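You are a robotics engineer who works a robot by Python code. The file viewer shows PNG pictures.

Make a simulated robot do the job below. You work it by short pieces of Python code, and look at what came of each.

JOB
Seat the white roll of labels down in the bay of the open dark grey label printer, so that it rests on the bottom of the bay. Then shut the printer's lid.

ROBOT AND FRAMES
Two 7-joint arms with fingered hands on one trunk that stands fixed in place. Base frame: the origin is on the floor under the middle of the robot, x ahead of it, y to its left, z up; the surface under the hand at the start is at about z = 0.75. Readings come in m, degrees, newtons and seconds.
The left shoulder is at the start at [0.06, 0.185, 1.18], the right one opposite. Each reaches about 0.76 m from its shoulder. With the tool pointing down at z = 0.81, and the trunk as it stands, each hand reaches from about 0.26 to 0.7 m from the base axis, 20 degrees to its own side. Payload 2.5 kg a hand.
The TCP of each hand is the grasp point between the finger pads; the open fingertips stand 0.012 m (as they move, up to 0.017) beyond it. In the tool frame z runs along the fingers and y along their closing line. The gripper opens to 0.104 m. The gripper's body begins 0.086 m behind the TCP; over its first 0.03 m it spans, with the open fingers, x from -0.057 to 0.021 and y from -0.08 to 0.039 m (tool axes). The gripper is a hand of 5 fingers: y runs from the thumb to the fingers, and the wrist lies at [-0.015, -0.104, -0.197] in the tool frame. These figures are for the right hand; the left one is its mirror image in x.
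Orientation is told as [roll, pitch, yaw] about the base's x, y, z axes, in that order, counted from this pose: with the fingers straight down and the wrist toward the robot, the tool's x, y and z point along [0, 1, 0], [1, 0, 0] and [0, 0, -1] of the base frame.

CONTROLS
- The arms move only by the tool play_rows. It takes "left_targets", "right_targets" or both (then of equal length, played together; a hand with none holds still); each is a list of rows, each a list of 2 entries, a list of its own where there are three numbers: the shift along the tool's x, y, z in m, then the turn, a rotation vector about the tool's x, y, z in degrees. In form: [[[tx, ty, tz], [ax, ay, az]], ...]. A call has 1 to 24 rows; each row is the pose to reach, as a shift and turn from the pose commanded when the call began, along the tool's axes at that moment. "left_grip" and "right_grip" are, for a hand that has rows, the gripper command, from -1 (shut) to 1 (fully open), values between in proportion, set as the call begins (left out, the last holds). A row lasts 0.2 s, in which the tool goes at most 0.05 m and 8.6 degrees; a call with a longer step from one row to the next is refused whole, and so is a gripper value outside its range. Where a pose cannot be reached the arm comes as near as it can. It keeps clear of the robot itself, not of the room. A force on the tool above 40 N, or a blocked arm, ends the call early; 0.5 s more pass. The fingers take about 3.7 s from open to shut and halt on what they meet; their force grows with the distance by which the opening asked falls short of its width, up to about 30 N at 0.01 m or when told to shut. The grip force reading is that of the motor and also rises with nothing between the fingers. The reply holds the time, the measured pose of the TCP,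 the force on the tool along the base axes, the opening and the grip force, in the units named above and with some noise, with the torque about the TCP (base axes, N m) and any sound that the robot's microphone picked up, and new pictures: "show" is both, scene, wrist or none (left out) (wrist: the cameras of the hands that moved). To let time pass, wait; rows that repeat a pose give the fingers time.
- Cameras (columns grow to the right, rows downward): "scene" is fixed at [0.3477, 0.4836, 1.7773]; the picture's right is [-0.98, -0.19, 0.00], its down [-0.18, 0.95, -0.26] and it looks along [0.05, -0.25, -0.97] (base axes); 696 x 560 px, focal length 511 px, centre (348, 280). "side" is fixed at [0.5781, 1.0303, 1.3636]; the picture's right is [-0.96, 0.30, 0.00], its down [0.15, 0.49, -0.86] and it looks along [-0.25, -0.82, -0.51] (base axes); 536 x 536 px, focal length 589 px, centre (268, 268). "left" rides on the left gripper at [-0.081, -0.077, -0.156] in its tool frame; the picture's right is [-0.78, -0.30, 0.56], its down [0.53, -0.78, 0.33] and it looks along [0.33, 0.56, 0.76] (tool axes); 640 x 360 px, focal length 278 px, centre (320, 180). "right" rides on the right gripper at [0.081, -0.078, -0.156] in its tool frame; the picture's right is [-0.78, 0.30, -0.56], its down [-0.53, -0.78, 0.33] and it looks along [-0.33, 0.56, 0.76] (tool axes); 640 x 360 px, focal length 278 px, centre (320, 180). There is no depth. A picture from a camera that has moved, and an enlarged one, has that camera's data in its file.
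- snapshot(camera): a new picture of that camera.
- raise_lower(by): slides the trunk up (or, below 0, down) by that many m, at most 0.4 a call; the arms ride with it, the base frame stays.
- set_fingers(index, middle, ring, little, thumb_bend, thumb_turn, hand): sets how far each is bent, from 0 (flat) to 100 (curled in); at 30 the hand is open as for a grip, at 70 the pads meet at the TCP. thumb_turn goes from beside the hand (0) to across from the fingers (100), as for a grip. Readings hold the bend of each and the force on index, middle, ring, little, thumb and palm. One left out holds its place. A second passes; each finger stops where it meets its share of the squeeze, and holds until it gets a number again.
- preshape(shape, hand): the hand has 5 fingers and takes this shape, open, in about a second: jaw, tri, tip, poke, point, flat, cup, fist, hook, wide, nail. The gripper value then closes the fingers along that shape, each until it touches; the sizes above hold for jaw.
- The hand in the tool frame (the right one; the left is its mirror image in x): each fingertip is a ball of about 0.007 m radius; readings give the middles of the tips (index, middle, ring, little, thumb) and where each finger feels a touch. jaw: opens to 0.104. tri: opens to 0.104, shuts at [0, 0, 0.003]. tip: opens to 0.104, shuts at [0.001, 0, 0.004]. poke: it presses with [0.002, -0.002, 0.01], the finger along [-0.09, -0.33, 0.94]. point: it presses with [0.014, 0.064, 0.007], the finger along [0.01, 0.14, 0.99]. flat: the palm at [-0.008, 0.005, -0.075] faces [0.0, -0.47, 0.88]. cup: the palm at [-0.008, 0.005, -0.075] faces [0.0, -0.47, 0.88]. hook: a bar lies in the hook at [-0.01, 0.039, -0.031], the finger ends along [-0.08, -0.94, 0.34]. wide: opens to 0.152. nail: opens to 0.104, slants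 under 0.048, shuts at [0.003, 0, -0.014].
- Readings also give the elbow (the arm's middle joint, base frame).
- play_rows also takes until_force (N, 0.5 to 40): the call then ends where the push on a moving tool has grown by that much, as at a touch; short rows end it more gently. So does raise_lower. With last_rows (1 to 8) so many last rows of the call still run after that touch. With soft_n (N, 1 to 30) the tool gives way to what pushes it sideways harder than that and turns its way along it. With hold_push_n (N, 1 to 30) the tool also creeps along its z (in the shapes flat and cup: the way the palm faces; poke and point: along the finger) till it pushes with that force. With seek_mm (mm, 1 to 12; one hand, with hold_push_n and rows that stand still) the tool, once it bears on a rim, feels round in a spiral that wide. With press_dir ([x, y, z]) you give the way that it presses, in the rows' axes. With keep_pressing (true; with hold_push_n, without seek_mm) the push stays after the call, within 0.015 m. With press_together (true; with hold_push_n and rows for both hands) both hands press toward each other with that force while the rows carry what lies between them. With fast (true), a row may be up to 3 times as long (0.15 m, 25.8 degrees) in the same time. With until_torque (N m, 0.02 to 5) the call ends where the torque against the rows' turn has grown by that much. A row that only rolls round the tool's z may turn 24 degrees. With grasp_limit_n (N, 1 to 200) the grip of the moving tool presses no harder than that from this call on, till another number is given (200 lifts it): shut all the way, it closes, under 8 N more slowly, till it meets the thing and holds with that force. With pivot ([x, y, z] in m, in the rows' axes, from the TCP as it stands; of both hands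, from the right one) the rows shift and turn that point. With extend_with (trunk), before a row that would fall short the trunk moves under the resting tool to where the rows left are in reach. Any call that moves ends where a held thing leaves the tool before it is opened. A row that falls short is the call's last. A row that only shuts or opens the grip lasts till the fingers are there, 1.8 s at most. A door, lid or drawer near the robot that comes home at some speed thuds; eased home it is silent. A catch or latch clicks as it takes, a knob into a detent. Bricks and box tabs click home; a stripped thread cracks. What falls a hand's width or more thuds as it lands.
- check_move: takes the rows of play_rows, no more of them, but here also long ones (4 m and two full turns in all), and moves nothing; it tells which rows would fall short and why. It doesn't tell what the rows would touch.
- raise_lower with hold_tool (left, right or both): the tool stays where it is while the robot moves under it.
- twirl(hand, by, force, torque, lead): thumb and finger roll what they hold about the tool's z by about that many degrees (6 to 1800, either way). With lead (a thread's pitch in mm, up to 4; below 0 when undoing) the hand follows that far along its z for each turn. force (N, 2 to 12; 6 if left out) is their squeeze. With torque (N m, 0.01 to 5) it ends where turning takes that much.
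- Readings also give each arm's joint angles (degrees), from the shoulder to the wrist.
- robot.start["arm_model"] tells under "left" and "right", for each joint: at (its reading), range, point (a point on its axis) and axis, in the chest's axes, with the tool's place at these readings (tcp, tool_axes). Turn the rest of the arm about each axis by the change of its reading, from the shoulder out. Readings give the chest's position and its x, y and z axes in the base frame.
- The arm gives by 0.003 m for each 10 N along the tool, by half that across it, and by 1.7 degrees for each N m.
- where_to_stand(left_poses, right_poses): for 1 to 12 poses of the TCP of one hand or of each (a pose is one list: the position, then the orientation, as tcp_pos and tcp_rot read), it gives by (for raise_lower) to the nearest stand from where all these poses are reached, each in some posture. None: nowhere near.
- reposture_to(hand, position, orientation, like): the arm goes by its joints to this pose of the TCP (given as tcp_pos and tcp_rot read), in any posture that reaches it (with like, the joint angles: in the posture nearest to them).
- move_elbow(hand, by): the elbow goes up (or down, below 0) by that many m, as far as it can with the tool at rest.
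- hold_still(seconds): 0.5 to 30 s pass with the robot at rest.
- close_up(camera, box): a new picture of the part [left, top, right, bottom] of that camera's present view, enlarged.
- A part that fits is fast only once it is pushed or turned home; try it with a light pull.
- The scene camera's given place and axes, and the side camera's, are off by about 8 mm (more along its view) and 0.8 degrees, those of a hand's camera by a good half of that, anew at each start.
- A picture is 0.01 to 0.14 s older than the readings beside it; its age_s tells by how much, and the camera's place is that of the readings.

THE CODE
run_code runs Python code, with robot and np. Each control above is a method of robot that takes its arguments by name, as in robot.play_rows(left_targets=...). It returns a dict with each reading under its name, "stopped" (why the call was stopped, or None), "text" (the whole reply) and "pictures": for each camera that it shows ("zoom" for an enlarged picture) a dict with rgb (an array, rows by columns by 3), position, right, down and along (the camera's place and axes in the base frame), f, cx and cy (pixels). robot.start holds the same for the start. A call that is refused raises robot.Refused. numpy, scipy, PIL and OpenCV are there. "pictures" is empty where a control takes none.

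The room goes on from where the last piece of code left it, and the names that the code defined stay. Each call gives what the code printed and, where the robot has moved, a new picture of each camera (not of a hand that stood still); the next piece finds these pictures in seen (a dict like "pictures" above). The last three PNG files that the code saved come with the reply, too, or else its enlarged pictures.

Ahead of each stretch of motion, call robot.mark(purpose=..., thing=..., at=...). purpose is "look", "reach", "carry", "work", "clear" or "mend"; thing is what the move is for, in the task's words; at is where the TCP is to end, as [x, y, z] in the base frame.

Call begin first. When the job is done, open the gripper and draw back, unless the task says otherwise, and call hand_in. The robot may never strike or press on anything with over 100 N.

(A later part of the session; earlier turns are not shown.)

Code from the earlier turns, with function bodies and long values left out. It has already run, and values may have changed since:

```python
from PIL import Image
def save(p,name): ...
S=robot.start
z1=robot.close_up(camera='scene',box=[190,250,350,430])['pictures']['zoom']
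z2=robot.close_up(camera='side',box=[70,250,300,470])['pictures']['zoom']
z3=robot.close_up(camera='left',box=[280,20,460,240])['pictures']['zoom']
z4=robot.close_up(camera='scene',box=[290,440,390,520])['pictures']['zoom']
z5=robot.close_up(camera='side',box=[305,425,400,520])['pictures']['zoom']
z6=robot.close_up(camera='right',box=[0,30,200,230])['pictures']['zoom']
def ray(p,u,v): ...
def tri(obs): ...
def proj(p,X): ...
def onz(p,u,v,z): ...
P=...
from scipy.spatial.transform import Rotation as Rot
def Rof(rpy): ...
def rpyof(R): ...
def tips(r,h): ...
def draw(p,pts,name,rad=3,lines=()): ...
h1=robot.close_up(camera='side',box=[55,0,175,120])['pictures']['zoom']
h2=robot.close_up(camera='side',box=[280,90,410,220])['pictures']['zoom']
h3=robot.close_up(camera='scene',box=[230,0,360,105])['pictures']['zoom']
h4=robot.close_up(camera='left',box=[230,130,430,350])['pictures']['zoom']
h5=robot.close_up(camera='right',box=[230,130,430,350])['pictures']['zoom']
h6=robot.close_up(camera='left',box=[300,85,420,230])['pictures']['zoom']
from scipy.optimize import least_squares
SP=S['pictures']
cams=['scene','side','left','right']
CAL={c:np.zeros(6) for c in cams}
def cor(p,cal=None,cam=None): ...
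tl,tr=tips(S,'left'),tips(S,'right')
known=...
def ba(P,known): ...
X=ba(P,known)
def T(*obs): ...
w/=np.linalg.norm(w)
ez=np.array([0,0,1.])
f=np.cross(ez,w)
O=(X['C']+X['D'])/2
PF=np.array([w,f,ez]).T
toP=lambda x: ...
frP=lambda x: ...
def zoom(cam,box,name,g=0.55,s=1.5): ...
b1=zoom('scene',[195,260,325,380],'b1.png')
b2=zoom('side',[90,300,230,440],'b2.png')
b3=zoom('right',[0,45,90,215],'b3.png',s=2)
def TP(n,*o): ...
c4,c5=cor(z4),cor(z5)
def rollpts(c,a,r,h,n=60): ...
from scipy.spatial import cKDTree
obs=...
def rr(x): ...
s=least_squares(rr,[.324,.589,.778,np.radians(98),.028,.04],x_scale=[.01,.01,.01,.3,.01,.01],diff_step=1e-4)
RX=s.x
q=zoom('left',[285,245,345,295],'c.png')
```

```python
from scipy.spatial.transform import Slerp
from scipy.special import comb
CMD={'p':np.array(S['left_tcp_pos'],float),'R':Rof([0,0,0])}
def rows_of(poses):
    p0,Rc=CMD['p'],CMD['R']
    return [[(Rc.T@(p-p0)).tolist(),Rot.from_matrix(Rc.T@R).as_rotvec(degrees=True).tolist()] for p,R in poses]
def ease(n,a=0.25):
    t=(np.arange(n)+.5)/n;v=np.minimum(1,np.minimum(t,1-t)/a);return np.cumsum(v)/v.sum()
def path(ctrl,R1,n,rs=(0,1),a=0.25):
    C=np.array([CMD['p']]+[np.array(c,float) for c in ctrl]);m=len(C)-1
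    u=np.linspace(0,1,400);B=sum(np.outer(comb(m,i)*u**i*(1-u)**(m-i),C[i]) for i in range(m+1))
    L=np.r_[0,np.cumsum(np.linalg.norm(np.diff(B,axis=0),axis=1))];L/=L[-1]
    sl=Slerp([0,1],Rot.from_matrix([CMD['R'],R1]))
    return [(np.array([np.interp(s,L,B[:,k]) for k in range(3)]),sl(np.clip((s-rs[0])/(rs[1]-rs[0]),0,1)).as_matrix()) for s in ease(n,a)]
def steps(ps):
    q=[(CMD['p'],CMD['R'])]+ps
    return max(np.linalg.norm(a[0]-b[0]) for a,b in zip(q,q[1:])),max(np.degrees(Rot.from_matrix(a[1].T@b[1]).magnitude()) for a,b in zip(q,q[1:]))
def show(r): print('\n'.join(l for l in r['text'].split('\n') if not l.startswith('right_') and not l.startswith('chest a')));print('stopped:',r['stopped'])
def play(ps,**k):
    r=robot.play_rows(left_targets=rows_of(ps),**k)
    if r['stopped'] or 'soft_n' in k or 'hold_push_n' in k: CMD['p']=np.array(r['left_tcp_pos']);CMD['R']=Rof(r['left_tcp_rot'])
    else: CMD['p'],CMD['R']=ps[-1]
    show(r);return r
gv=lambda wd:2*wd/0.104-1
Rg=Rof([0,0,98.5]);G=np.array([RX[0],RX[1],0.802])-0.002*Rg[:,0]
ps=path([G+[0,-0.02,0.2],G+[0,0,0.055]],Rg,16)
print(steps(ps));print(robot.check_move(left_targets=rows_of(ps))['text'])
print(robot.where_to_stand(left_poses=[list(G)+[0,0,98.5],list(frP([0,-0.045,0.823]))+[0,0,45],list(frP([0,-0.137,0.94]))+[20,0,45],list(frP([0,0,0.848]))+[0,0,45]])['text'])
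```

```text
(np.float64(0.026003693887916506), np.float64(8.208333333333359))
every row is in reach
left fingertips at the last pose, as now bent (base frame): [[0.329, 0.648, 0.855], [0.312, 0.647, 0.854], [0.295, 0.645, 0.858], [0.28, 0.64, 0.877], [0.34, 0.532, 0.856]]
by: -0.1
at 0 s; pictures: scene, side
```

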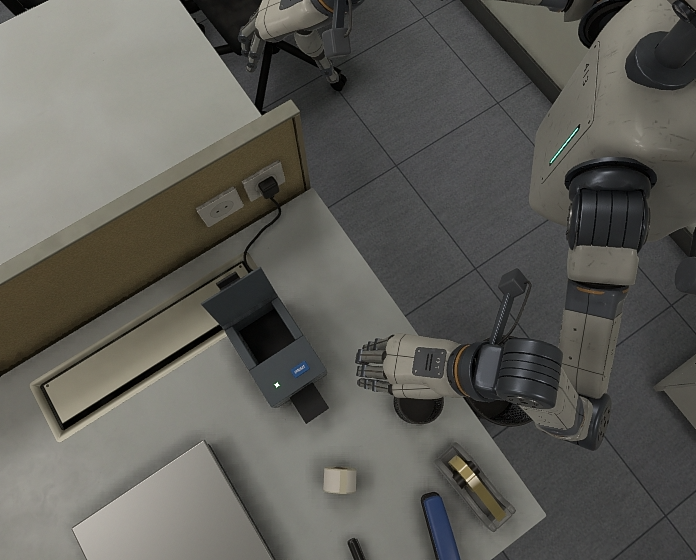

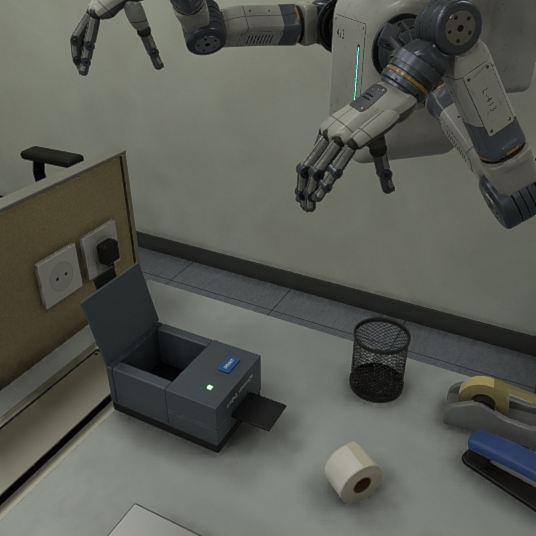

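```python
for ps_ in [list(G)+[0,0,98.5],list(frP([0,-0.045,0.823]))+[0,0,45],list(frP([0,-0.045,0.92]))+[0,0,45]]+[list(frP([0,-0.137,0.96]))+[a,0,45] for a in (20,15,10,0,-20)]+[list(frP([0,0,0.848]))+[a,0,45] for a in (0,-15)]:
    print(np.round(ps_,3),robot.where_to_stand(left_poses=[ps_])['text'],np.round(Rof(ps_[3:])[:,2]@PF,2))
Rb=Rof([0,0,45])
seq=[(G+[0,0,.06],Rg),(G,Rg),(G+[0,0,.1],Rg),(frP([0,-.045,.92]),Rb),(frP([0,-.045,.823]),Rb),(frP([0,-.045,.95]),Rb),(frP([0,-.14,.97]),Rb),(frP([0,-.14,.97]),Rof([10,0,45])),(frP([0,-.137,.94]),Rof([15,0,45])),(frP([0,0,.848]),Rb)]
print(robot.check_move(left_targets=rows_of(seq))['text'])
```

```text
[ 0.33   0.59   0.802  0.     0.    98.5  ] by: -0.1 [ 0.  0. -1.]
[ 0.518  0.358  0.823  0.     0.    45.   ] by: 0.0 [ 0.  0. -1.]
[ 0.518  0.358  0.92   0.     0.    45.   ] by: 0.0 [ 0.  0. -1.]
[ 0.583  0.293  0.96  20.     0.    45.   ] by: 0.0 [-0.    0.34 -0.94]
[ 0.583  0.293  0.96  15.     0.    45.   ] by: 0.0 [-0.    0.26 -0.97]
[ 0.583  0.293  0.96  10.     0.    45.   ] by: 0.0 [-0.    0.17 -0.98]
[ 0.583  0.293  0.96   0.     0.    45.   ] by: 0.0 [ 0.  0. -1.]
[  0.583   0.293   0.96  -20.      0.     45.   ] by: 0.0 [ 0.   -0.34 -0.94]
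[ 0.486  0.39   0.848  0.     0.    45.   ] by: 0.0 [ 0.  0. -1.]
[  0.486   0.39    0.848 -15.      0.     45.   ] by: 0.0 [ 0.   -0.26 -0.97]
every row is in reach
left fingertips at the last pose, as now bent (base frame): [[0.533, 0.427, 0.846], [0.522, 0.439, 0.845], [0.511, 0.452, 0.849], [0.498, 0.461, 0.868], [0.446, 0.348, 0.847]]
at 0 s; pictures: scene, side
```

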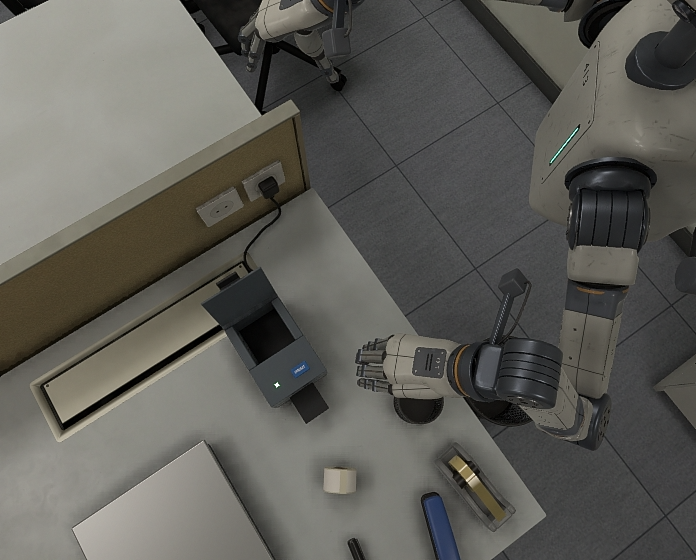

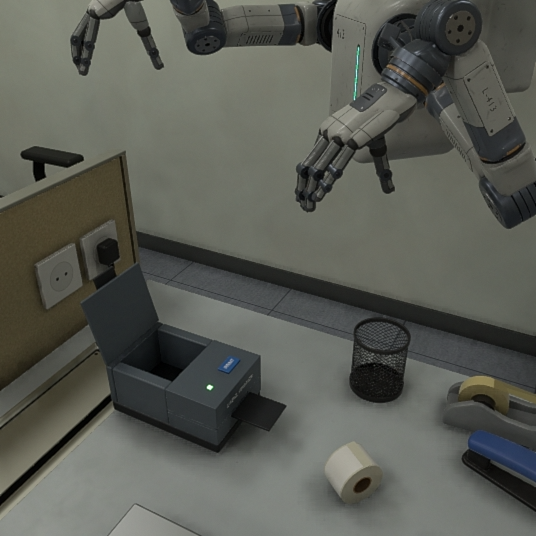

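```python
robot.mark(purpose='reach',thing='white roll of labels',at=G.tolist())
r=robot.preshape(shape='tri',hand='left')
ps=path([G+[0,-0.02,0.2],G+[0,0,0.045]],Rg,16)
r=play(ps,left_grip=gv(0.066))
```

```text
time_s: 4.6
left_tcp_pos: [0.3309, 0.5907, 0.8464]
left_tcp_rot: [-0.2, 0.1, 98.4]
left_ft_force: [0.7, 0.4, -1.3]
left_torque: [0.04, -0.06, 0.0]
left_gripper_width: 0.0657
left_gripper_force: 0.1
left_shape: tri
left_bend: [45.0, 45.0, 95.0, 96.0, 45.0, 99.0]
left_finger forces: [0.0, 0.0, 0.0, 0.0, 0.1, 0.0]
left_fingertips: [[-0.0084, 0.0397, 0.0039], [0.0087, 0.0402, 0.004], [0.0243, -0.0076, -0.056], [0.0373, -0.0077, -0.0613], [0.0002, -0.0411, 0.0026]]
left_joint angles: [-0.5, 59.5, 7.9, 82.0, 21.9, -90.2, 86.8]
left_elbow: [0.0805, 0.4175, 1.0427]
left joints allow a turn about the tool's z of: [120.0, -60.0]
trunk travel left (down, up): [-0.575, 0.365]
chest position: [0.0003, 0.0005, 1.1802]
stopped: None
at 5 s; pictures: scene, left, side
```

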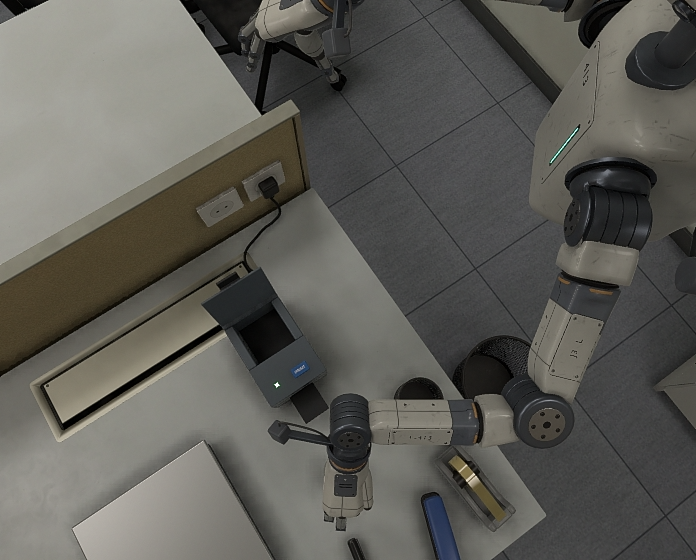

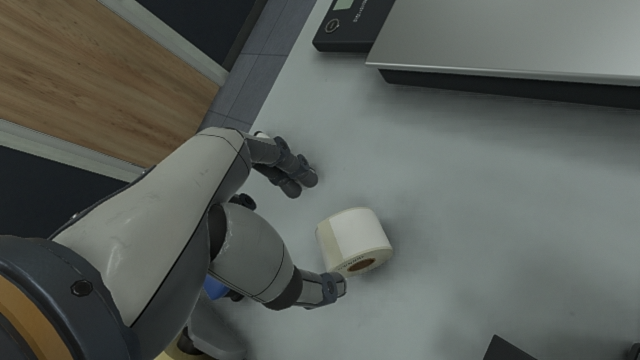

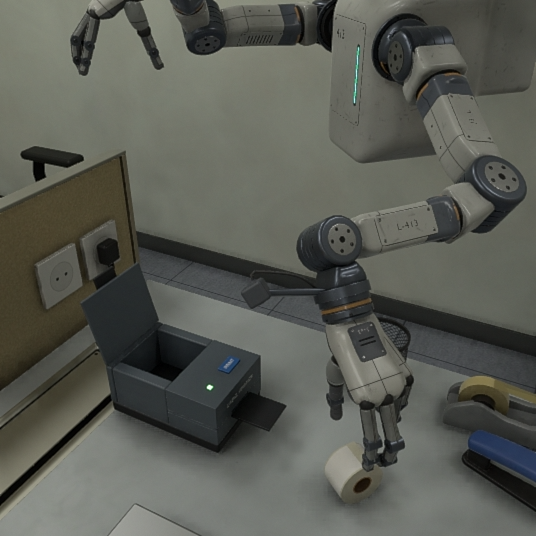

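```python
g1=zoom('left',[270,150,420,310],'g1.png',g=.8,s=2);draw(cor(g1),tips(r,'left'),'g1.png',lines=rollpts(RX[:3],*RX[3:]))
g2=zoom('side',[305,385,425,510],'g2.png',g=.7);draw(cor(g2),tips(r,'left'),'g2.png',lines=rollpts(RX[:3],*RX[3:]))
r_pre=r
```

```text
at 5 s; pictures: g1.png, g2.png
```

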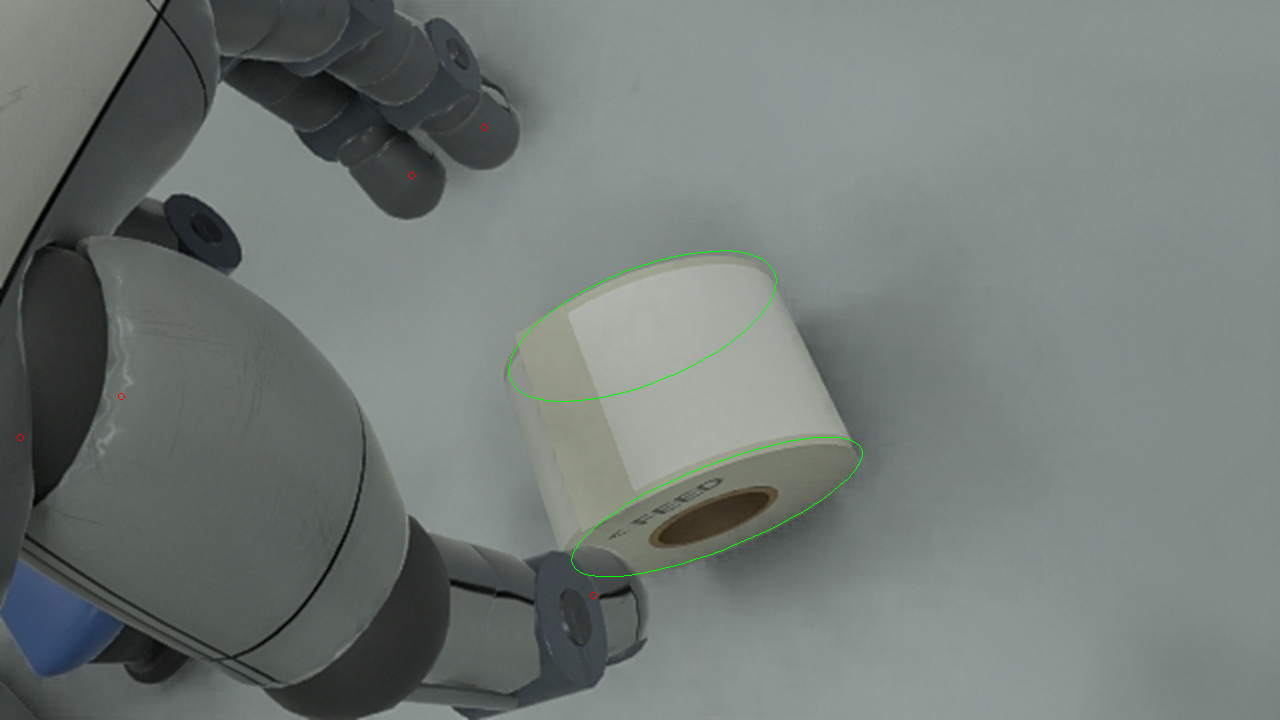

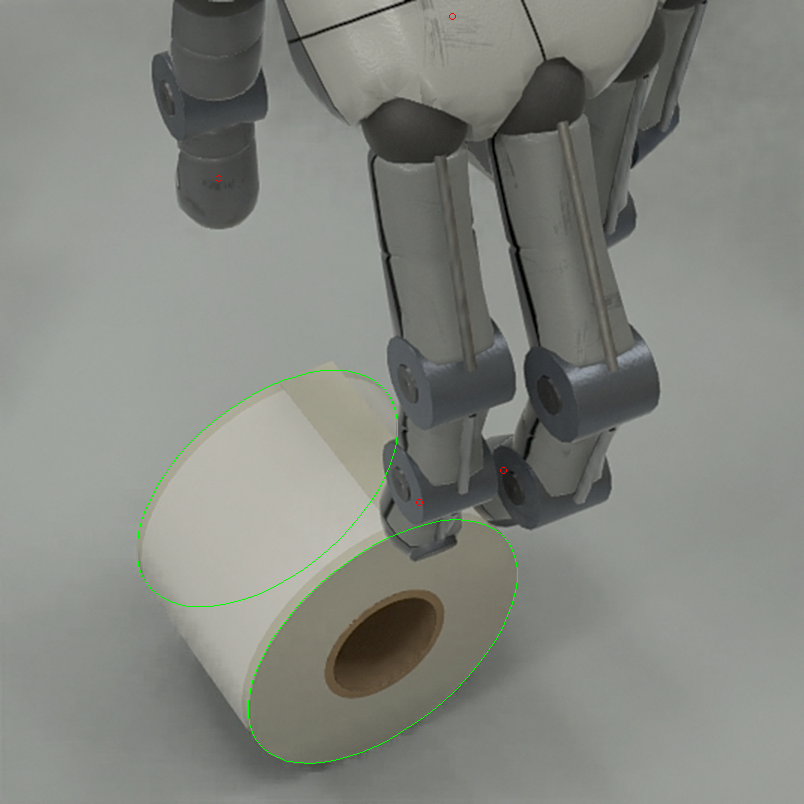

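```python
def toT(r,x): return (np.array(x)-r['left_tcp_pos'])@Rof(r['left_tcp_rot'])
sl_=dict(seen['left']);sl_['cam']='left'
for n,o in dict(DIP=[(g1,455,53),(g2,399,482)],IP=[(g1,574,617),(g2,165,96)],PIP=[(sl_,281,144),(g2,405,384)]).items():
    x,e=T(*o);print(n,np.round(toT(r,x),4),e)
G=np.array([0.3268,0.590,0.8015])
robot.mark(purpose='reach',thing='white roll of labels',at=G.tolist())
r=play(path([G],Rg,4))
r=play([(G,Rg)],left_grip=-1,grasp_limit_n=10)
```

```text
DIP [-0.0163  0.0443 -0.0108] [0.0011 0.0011]
IP [-0.0078 -0.0478 -0.0169] [0.001 0.001]
PIP [-0.0182  0.0459 -0.0375] [0.0018 0.0018]
time_s: 5.9
left_tcp_pos: [0.3273, 0.5891, 0.803]
left_tcp_rot: [-0.1, 0.1, 98.3]
left_ft_force: [-0.4, -0.4, -0.9]
left_torque: [0.0, 0.01, 0.0]
left_gripper_width: 0.0657
left_gripper_force: 0.1
left_shape: tri
left_bend: [45.0, 45.0, 95.0, 96.0, 45.0, 99.0]
left_finger forces: [0.0, 0.0, 0.0, 0.0, 0.1, 0.0]
left_fingertips: [[-0.0084, 0.0397, 0.0039], [0.0087, 0.0402, 0.004], [0.0243, -0.0076, -0.056], [0.0373, -0.0077, -0.0613], [0.0002, -0.0411, 0.0026]]
left_joint angles: [0.3, 55.3, 4.5, 76.5, 18.2, -83.7, 88.0]
left_elbow: [0.0823, 0.4084, 1.0259]
left joints allow a turn about the tool's z of: [70.0, -50.0]
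trunk travel left (down, up): [-0.575, 0.365]
chest position: [0.0003, 0.0005, 1.1802]
stopped: None
time_s: 8.0
left_tcp_pos: [0.3272, 0.5891, 0.8032]
left_tcp_rot: [-0.1, 0.1, 98.3]
left_ft_force: [-0.2, 0.3, 0.5]
left_mean force: [0.08, 0.06, -0.09]
left_torque: [0.03, -0.01, -0.02]
left_gripper_width: 0.033
left_gripper_force: 10.1
left_shape: tri
left_bend: [58.0, 58.0, 99.0, 100.0, 56.0, 100.0]
left_finger forces: [5.4, 4.9, 0.0, 0.1, 10.1, 0.0]
left_fingertips: [[-0.0086, 0.0235, 0.0041], [0.0089, 0.0231, 0.0038], [0.0235, -0.0065, -0.0611], [0.0361, -0.0088, -0.0668], [-0.0002, -0.0268, 0.0029]]
left_touch: [[-0.0091, 0.0176, 0.0033], [0.0094, 0.0179, 0.0048], -, -, [-0.0001, -0.0225, 0.0036]]
left_joint angles: [0.3, 55.3, 4.5, 76.6, 18.2, -83.8, 88.1]
left_elbow: [0.0823, 0.4084, 1.0259]
left joints allow a turn about the tool's z of: [70.0, -50.0]
trunk travel left (down, up): [-0.575, 0.365]
chest position: [0.0003, 0.0005, 1.1802]
stopped: None
at 8 s; pictures: scene, left, side
```

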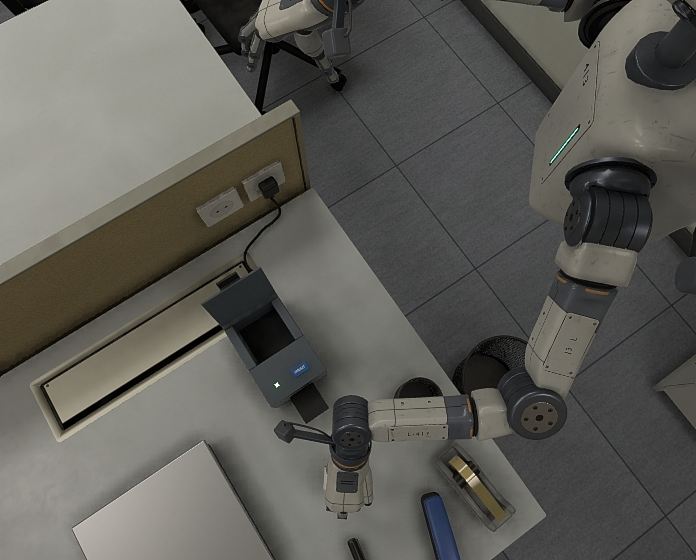

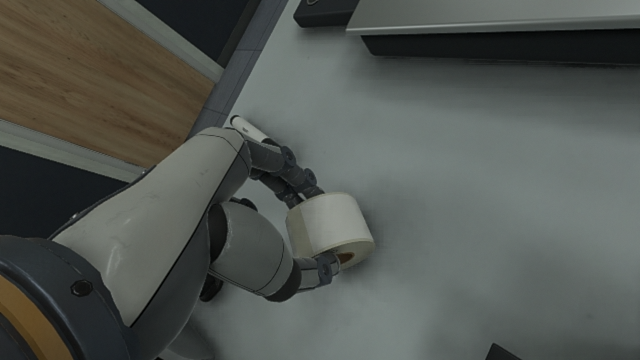

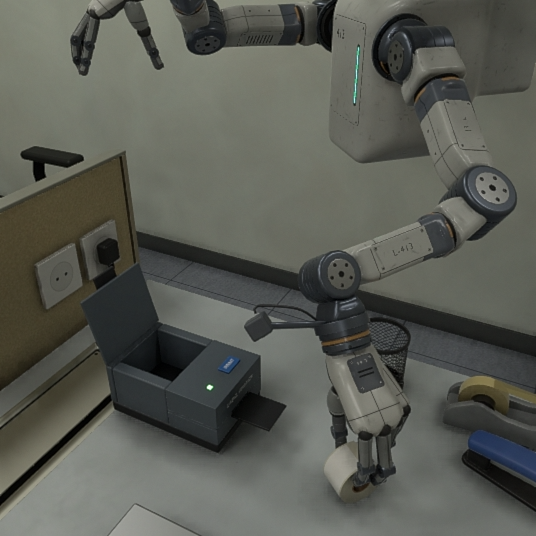

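```python
r_grip=r
Bay=frP([0.002,-0.045,0.824])
ps=path([G+[0,0,0.17],Bay+[0,0,0.19],Bay+[0,0,0.075]],Rb,16)
print(steps(ps));
for p,_ in ps:
    q=toP(p)
    if -0.03<q[1]<0.17: assert q[2]-0.055>0.855,q
robot.mark(purpose='carry',thing='white roll of labels',at=Bay.tolist())
r=play(ps)
def rollin(r,c=(0,-0.0024,0.0245)):
    Rr=Rof(r['left_tcp_rot']);return rollpts(np.array(r['left_tcp_pos'])+Rr@c,np.arctan2(Rr[1,1],Rr[0,1]),.03,.04)
rim=[frP([[-.042,0,.832],[.042,0,.832],[.042,-.09,.832],[-.042,-.09,.832],[-.042,0,.832]]),[X[k] for k in 'ABDCA'],frP([[-.0594,-.0995,.834],[-.0594,-.126,.93],[.0594,-.126,.93],[.0594,-.0995,.834]])]
g3=zoom('left',[240,100,560,340],'g3.png',g=.7,s=2);draw(cor(g3),tips(r,'left'),'g3.png',lines=rollin(r)+rim)
g4=zoom('side',[90,230,270,410],'g4.png',g=.7,s=2);draw(cor(g4),tips(r,'left'),'g4.png',lines=rollin(r)+rim)
```

```text
(np.float64(0.0347969732755264), np.float64(4.458333333333345))
time_s: 11.7
left_tcp_pos: [0.5203, 0.3597, 0.8997]
left_tcp_rot: [0.3, 0.1, 45.3]
left_ft_force: [0.8, 0.3, -1.2]
left_torque: [0.01, 0.04, 0.01]
left_gripper_width: 0.0332
left_gripper_force: 10.1
left_shape: tri
left_bend: [58.0, 58.0, 100.0, 100.0, 56.0, 100.0]
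left_finger forces: [5.3, 4.7, 0.0, 0.1, 10.0, 0.0]
left_fingertips: [[-0.0086, 0.0235, 0.0041], [0.0089, 0.0231, 0.0038], [0.0249, -0.0038, -0.0659], [0.0367, -0.0054, -0.0711], [-0.0007, -0.0268, 0.0028]]
left_touch: [[-0.0092, 0.0179, 0.0046], [0.0088, 0.0181, 0.0038], -, -, [-0.0012, -0.0226, 0.0027]]
left_joint angles: [37.5, 44.4, -27.3, 90.4, 20.5, -89.9, 60.4]
left_elbow: [0.1971, 0.3678, 1.0325]
left joints allow a turn about the tool's z of: [110.0, -80.0]
trunk travel left (down, up): [-0.575, 0.365]
chest position: [0.0003, 0.0005, 1.1802]
stopped: None
at 12 s; pictures: scene, left, side, g3.png, g4.png
```

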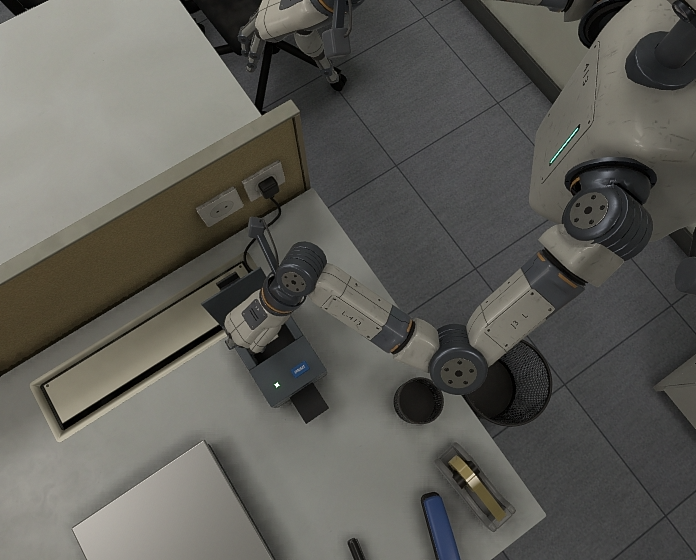

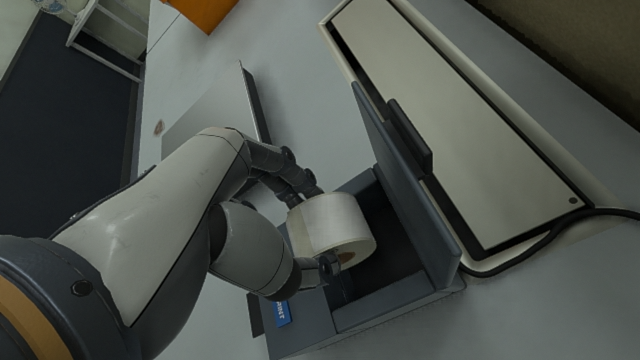

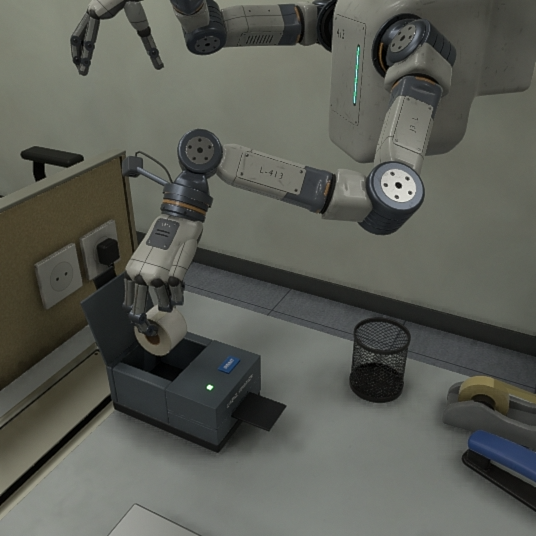

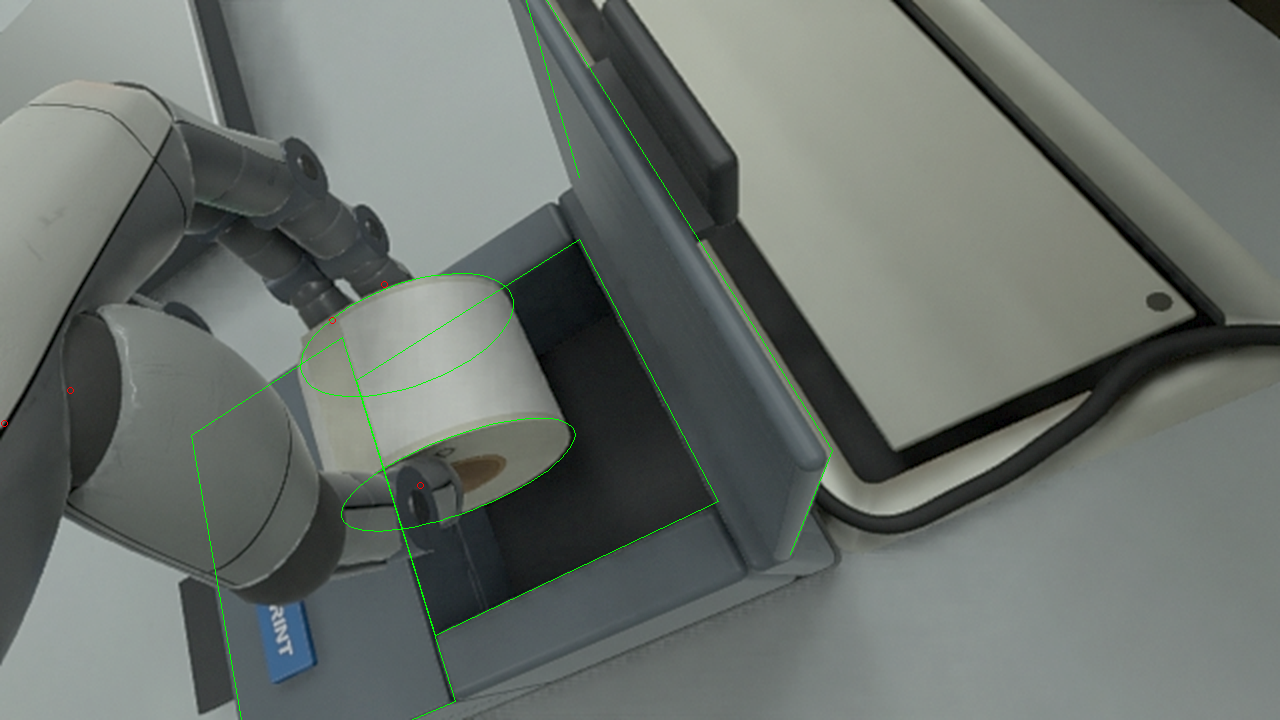

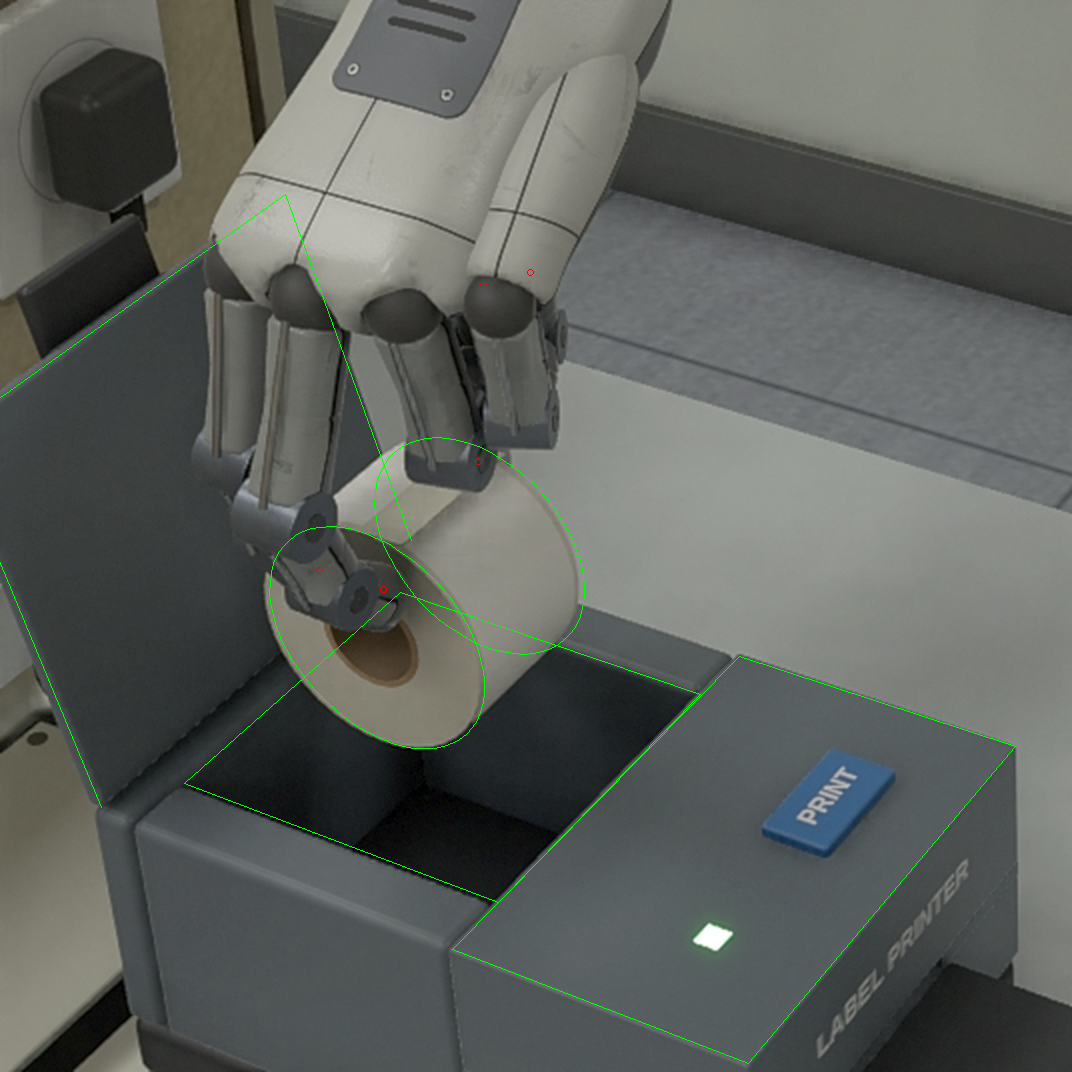

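```python
def onplane(p,u,v,n,x0):
    o,d=ray(cor(p),u,v);return o+d*((x0-o)@n)/(d@n)
Rr=Rof(r['left_tcp_rot']);tp=np.array(r['left_tcp_pos'])
for n,(p,u,v,x) in dict(midDIP=(g4,360,597,.0165),midPIP=(g4,317,527,.0175),idxDIP=(g3,372,227,-.0163),idxPIP=(g3,305,166,-.0175),thIP=(g3,419,505,-.009)).items():
    print(n,np.round(toT(r,onplane(p,u,v,Rr[:,0],tp+x*Rr[:,0])),4))
print(toP(tp))
r_over=r
g5=zoom('left',[330,60,480,300],'g5.png',g=.6,s=2)
g6=zoom('side',[100,130,200,230],'g6.png',g=.7,s=1.5)
cp=cor(g5)['position'];draw(cor(g6),[cp,cp-[0,0,.02]],'g6.png');print(toP(cp))
```

```text
midDIP [ 0.0165  0.0396 -0.0078]
midPIP [ 0.0175  0.051  -0.034 ]
idxDIP [-0.0163  0.0317 -0.0077]
idxPIP [-0.0175  0.0379 -0.0322]
thIP [-0.009  -0.0367 -0.0158]
[ 0.00249674 -0.0455003   0.8997    ]
[-0.08140137 -0.13425953  1.05794377]
at 12 s; pictures: g5.png, g6.png
```

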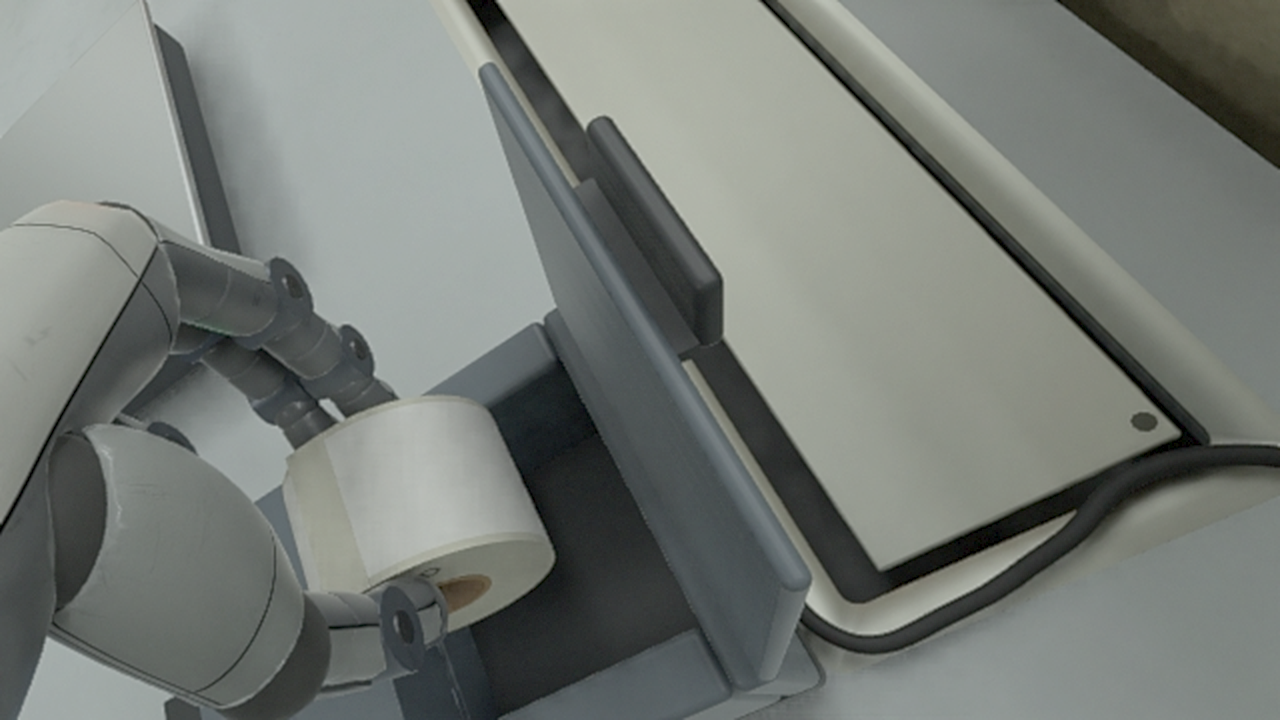

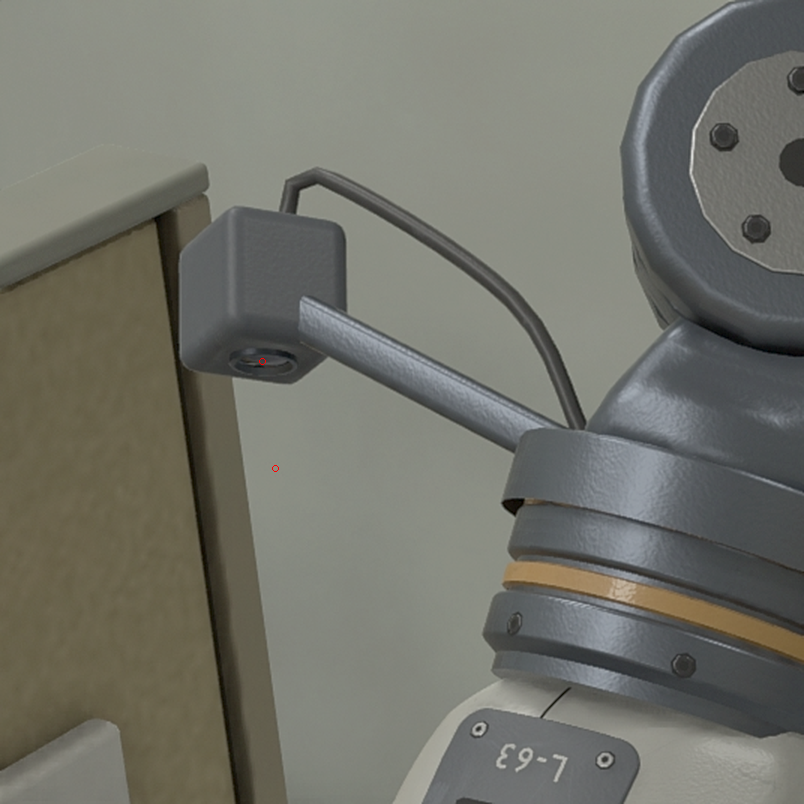

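```python
Bay=frP([-0.0027,-0.045,0.8295])
robot.mark(purpose='carry',thing='white roll of labels',at=Bay.tolist())
r=play(path([Bay+[0,0,.03],Bay+[0,0,.012]],Rb,5))
r=play(path([Bay],Rb,3),until_force=3)
print(toP(r['left_tcp_pos']))
g7=zoom('left',[220,100,540,350],'g7.png',g=.6,s=2)
g8=zoom('side',[105,300,215,410],'g8.png',g=.55,s=2)
```

```text
time_s: 13.2
left_tcp_pos: [0.5184, 0.3569, 0.8417]
left_tcp_rot: [0.0, -0.2, 44.9]
left_ft_force: [-0.4, 0.3, -0.6]
left_torque: [-0.01, 0.02, -0.03]
left_gripper_width: 0.0332
left_gripper_force: 10.1
left_shape: tri
left_bend: [58.0, 58.0, 100.0, 100.0, 56.0, 100.0]
left_finger forces: [5.4, 4.6, 0.0, 0.0, 10.0, 0.0]
left_fingertips: [[-0.0086, 0.0235, 0.0041], [0.0089, 0.0231, 0.0038], [0.0249, -0.0038, -0.0659], [0.0367, -0.0054, -0.0711], [-0.0007, -0.0268, 0.0028]]
left_touch: [[-0.0094, 0.0186, 0.0042], [0.0089, 0.0178, 0.0041], -, -, [-0.0015, -0.0224, 0.003]]
left_joint angles: [31.6, 42.2, -28.7, 86.4, 16.4, -81.2, 63.4]
left_elbow: [0.1816, 0.3567, 1.0123]
left joints allow a turn about the tool's z of: [110.0, -70.0]
trunk travel left (down, up): [-0.575, 0.365]
chest position: [0.0003, 0.0006, 1.1802]
stopped: None
time_s: 14.8
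left_tcp_pos: [0.519, 0.3557, 0.8295]
left_tcp_rot: [0.1, -0.3, 45.1]
left_ft_force: [-0.6, -1.0, 0.5]
left_torque: [0.07, -0.03, 0.02]
left_gripper_width: 0.0329
left_gripper_force: 9.8
left_shape: tri
left_bend: [58.0, 58.0, 100.0, 100.0, 56.0, 100.0]
left_finger forces: [5.0, 7.1, 0.0, 0.1, 10.8, 0.0]
left_fingertips: [[-0.0086, 0.0235, 0.0041], [0.0089, 0.0225, 0.0041], [0.0249, -0.0038, -0.0659], [0.0367, -0.0054, -0.0711], [-0.0012, -0.0283, 0.0029]]
left_touch: [[-0.0084, 0.0178, 0.004], [0.0092, 0.0181, 0.0048], -, -, [-0.0016, -0.0219, 0.0032]]
left_joint angles: [31.6, 42.5, -30.7, 85.2, 16.5, -79.5, 65.0]
left_elbow: [0.184, 0.3594, 1.0123]
left joints allow a turn about the tool's z of: [110.0, -70.0]
trunk travel left (down, up): [-0.575, 0.365]
chest position: [-0.0, -0.0006, 1.1789]
stopped in row 3 (left hand): the force on the tool changed by as much as was asked; the commanded pose now lies on the row's line, as far along as the tool got
stopped: stopped in row 3 (left hand): the force on the tool changed by as much as was asked; the commanded pose now lies on the row's line, as far along as the tool got
[-0.00124917 -0.04741292  0.8295    ]
at 15 s; pictures: scene, left, side, g7.png, g8.png
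```

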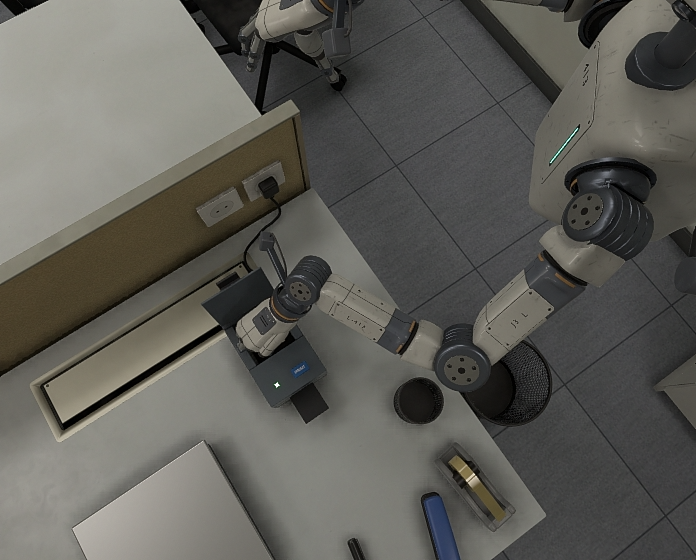

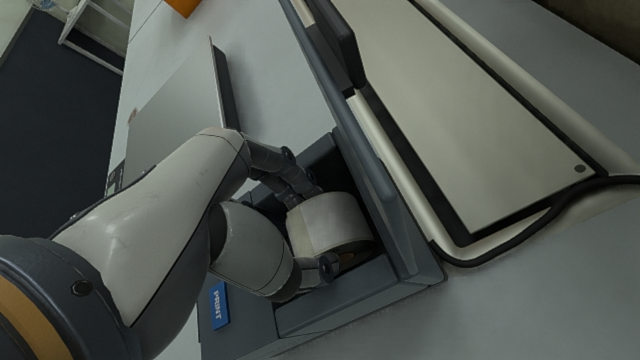

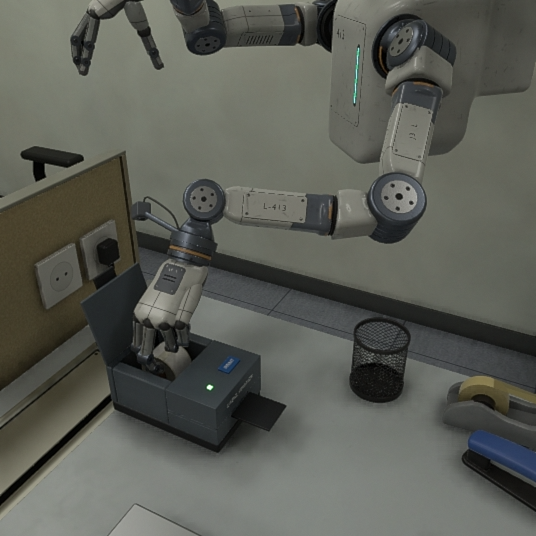

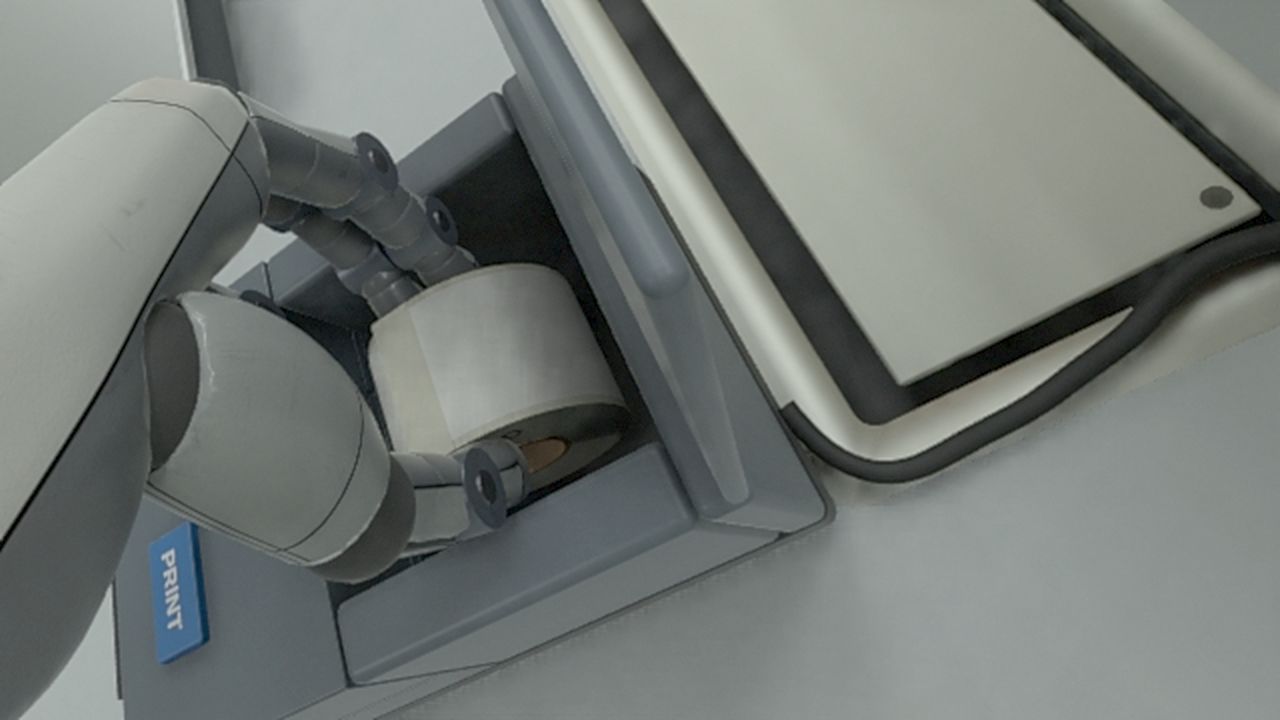

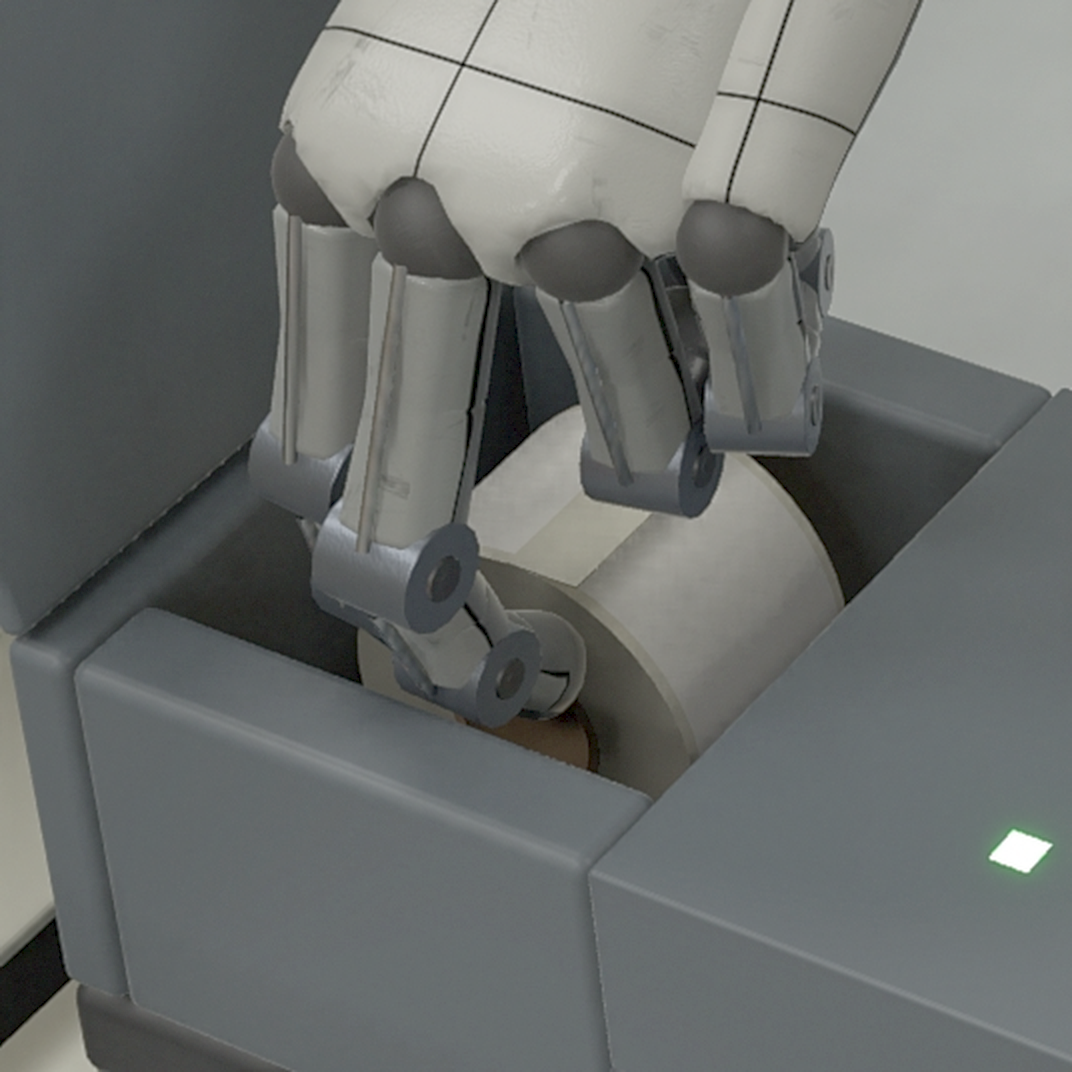

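```python
Rel=frP([-0.003,-0.0474,0.832])
robot.mark(purpose='clear',thing='white roll of labels',at=Rel.tolist())
r=play([(Rel-[0,0,.0007],Rb),(Rel,Rb)],left_grip=gv(0.0425))
print(toP(r['left_tcp_pos']))
g9=zoom('left',[260,0,440,130],'g9.png',g=.5,s=2)
g10=zoom('side',[105,300,215,410],'g10.png',g=.55,s=2);draw(cor(g10),[],'g10.png',lines=rim+rollpts(frP([-.005,-.047,.8005]),np.radians(45),.03,.04))
```

```text
time_s: 15.6
left_tcp_pos: [0.517, 0.355, 0.8335]
left_tcp_rot: [0.0, 0.5, 45.0]
left_ft_force: [0.2, -0.2, -0.4]
left_torque: [0.06, 0.0, 0.01]
left_gripper_width: 0.0376
left_gripper_force: 0.1
left_shape: tri
left_bend: [54.0, 56.0, 100.0, 100.0, 55.0, 100.0]
left_finger forces: [0.0, 1.7, 0.1, 0.0, 2.4, 0.0]
left_fingertips: [[-0.0085, 0.0276, 0.0043], [0.0094, 0.0244, 0.0043], [0.0249, -0.0038, -0.0659], [0.0367, -0.0054, -0.0711], [-0.0012, -0.0298, 0.0028]]
left_touch: [-, [0.0077, 0.0445, -0.0021], -, -, [-0.0015, -0.0369, -0.0006]]
left_joint angles: [31.8, 42.7, -30.2, 85.4, 17.5, -80.1, 64.5]
left_elbow: [0.1807, 0.3615, 1.0131]
left joints allow a turn about the tool's z of: [110.0, -70.0]
trunk travel left (down, up): [-0.575, 0.365]
chest position: [-0.0, -0.0005, 1.1789]
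stopped: None
[-0.0031592  -0.04649543  0.8335    ]
at 16 s; pictures: scene, left, side, g9.png, g10.png
```

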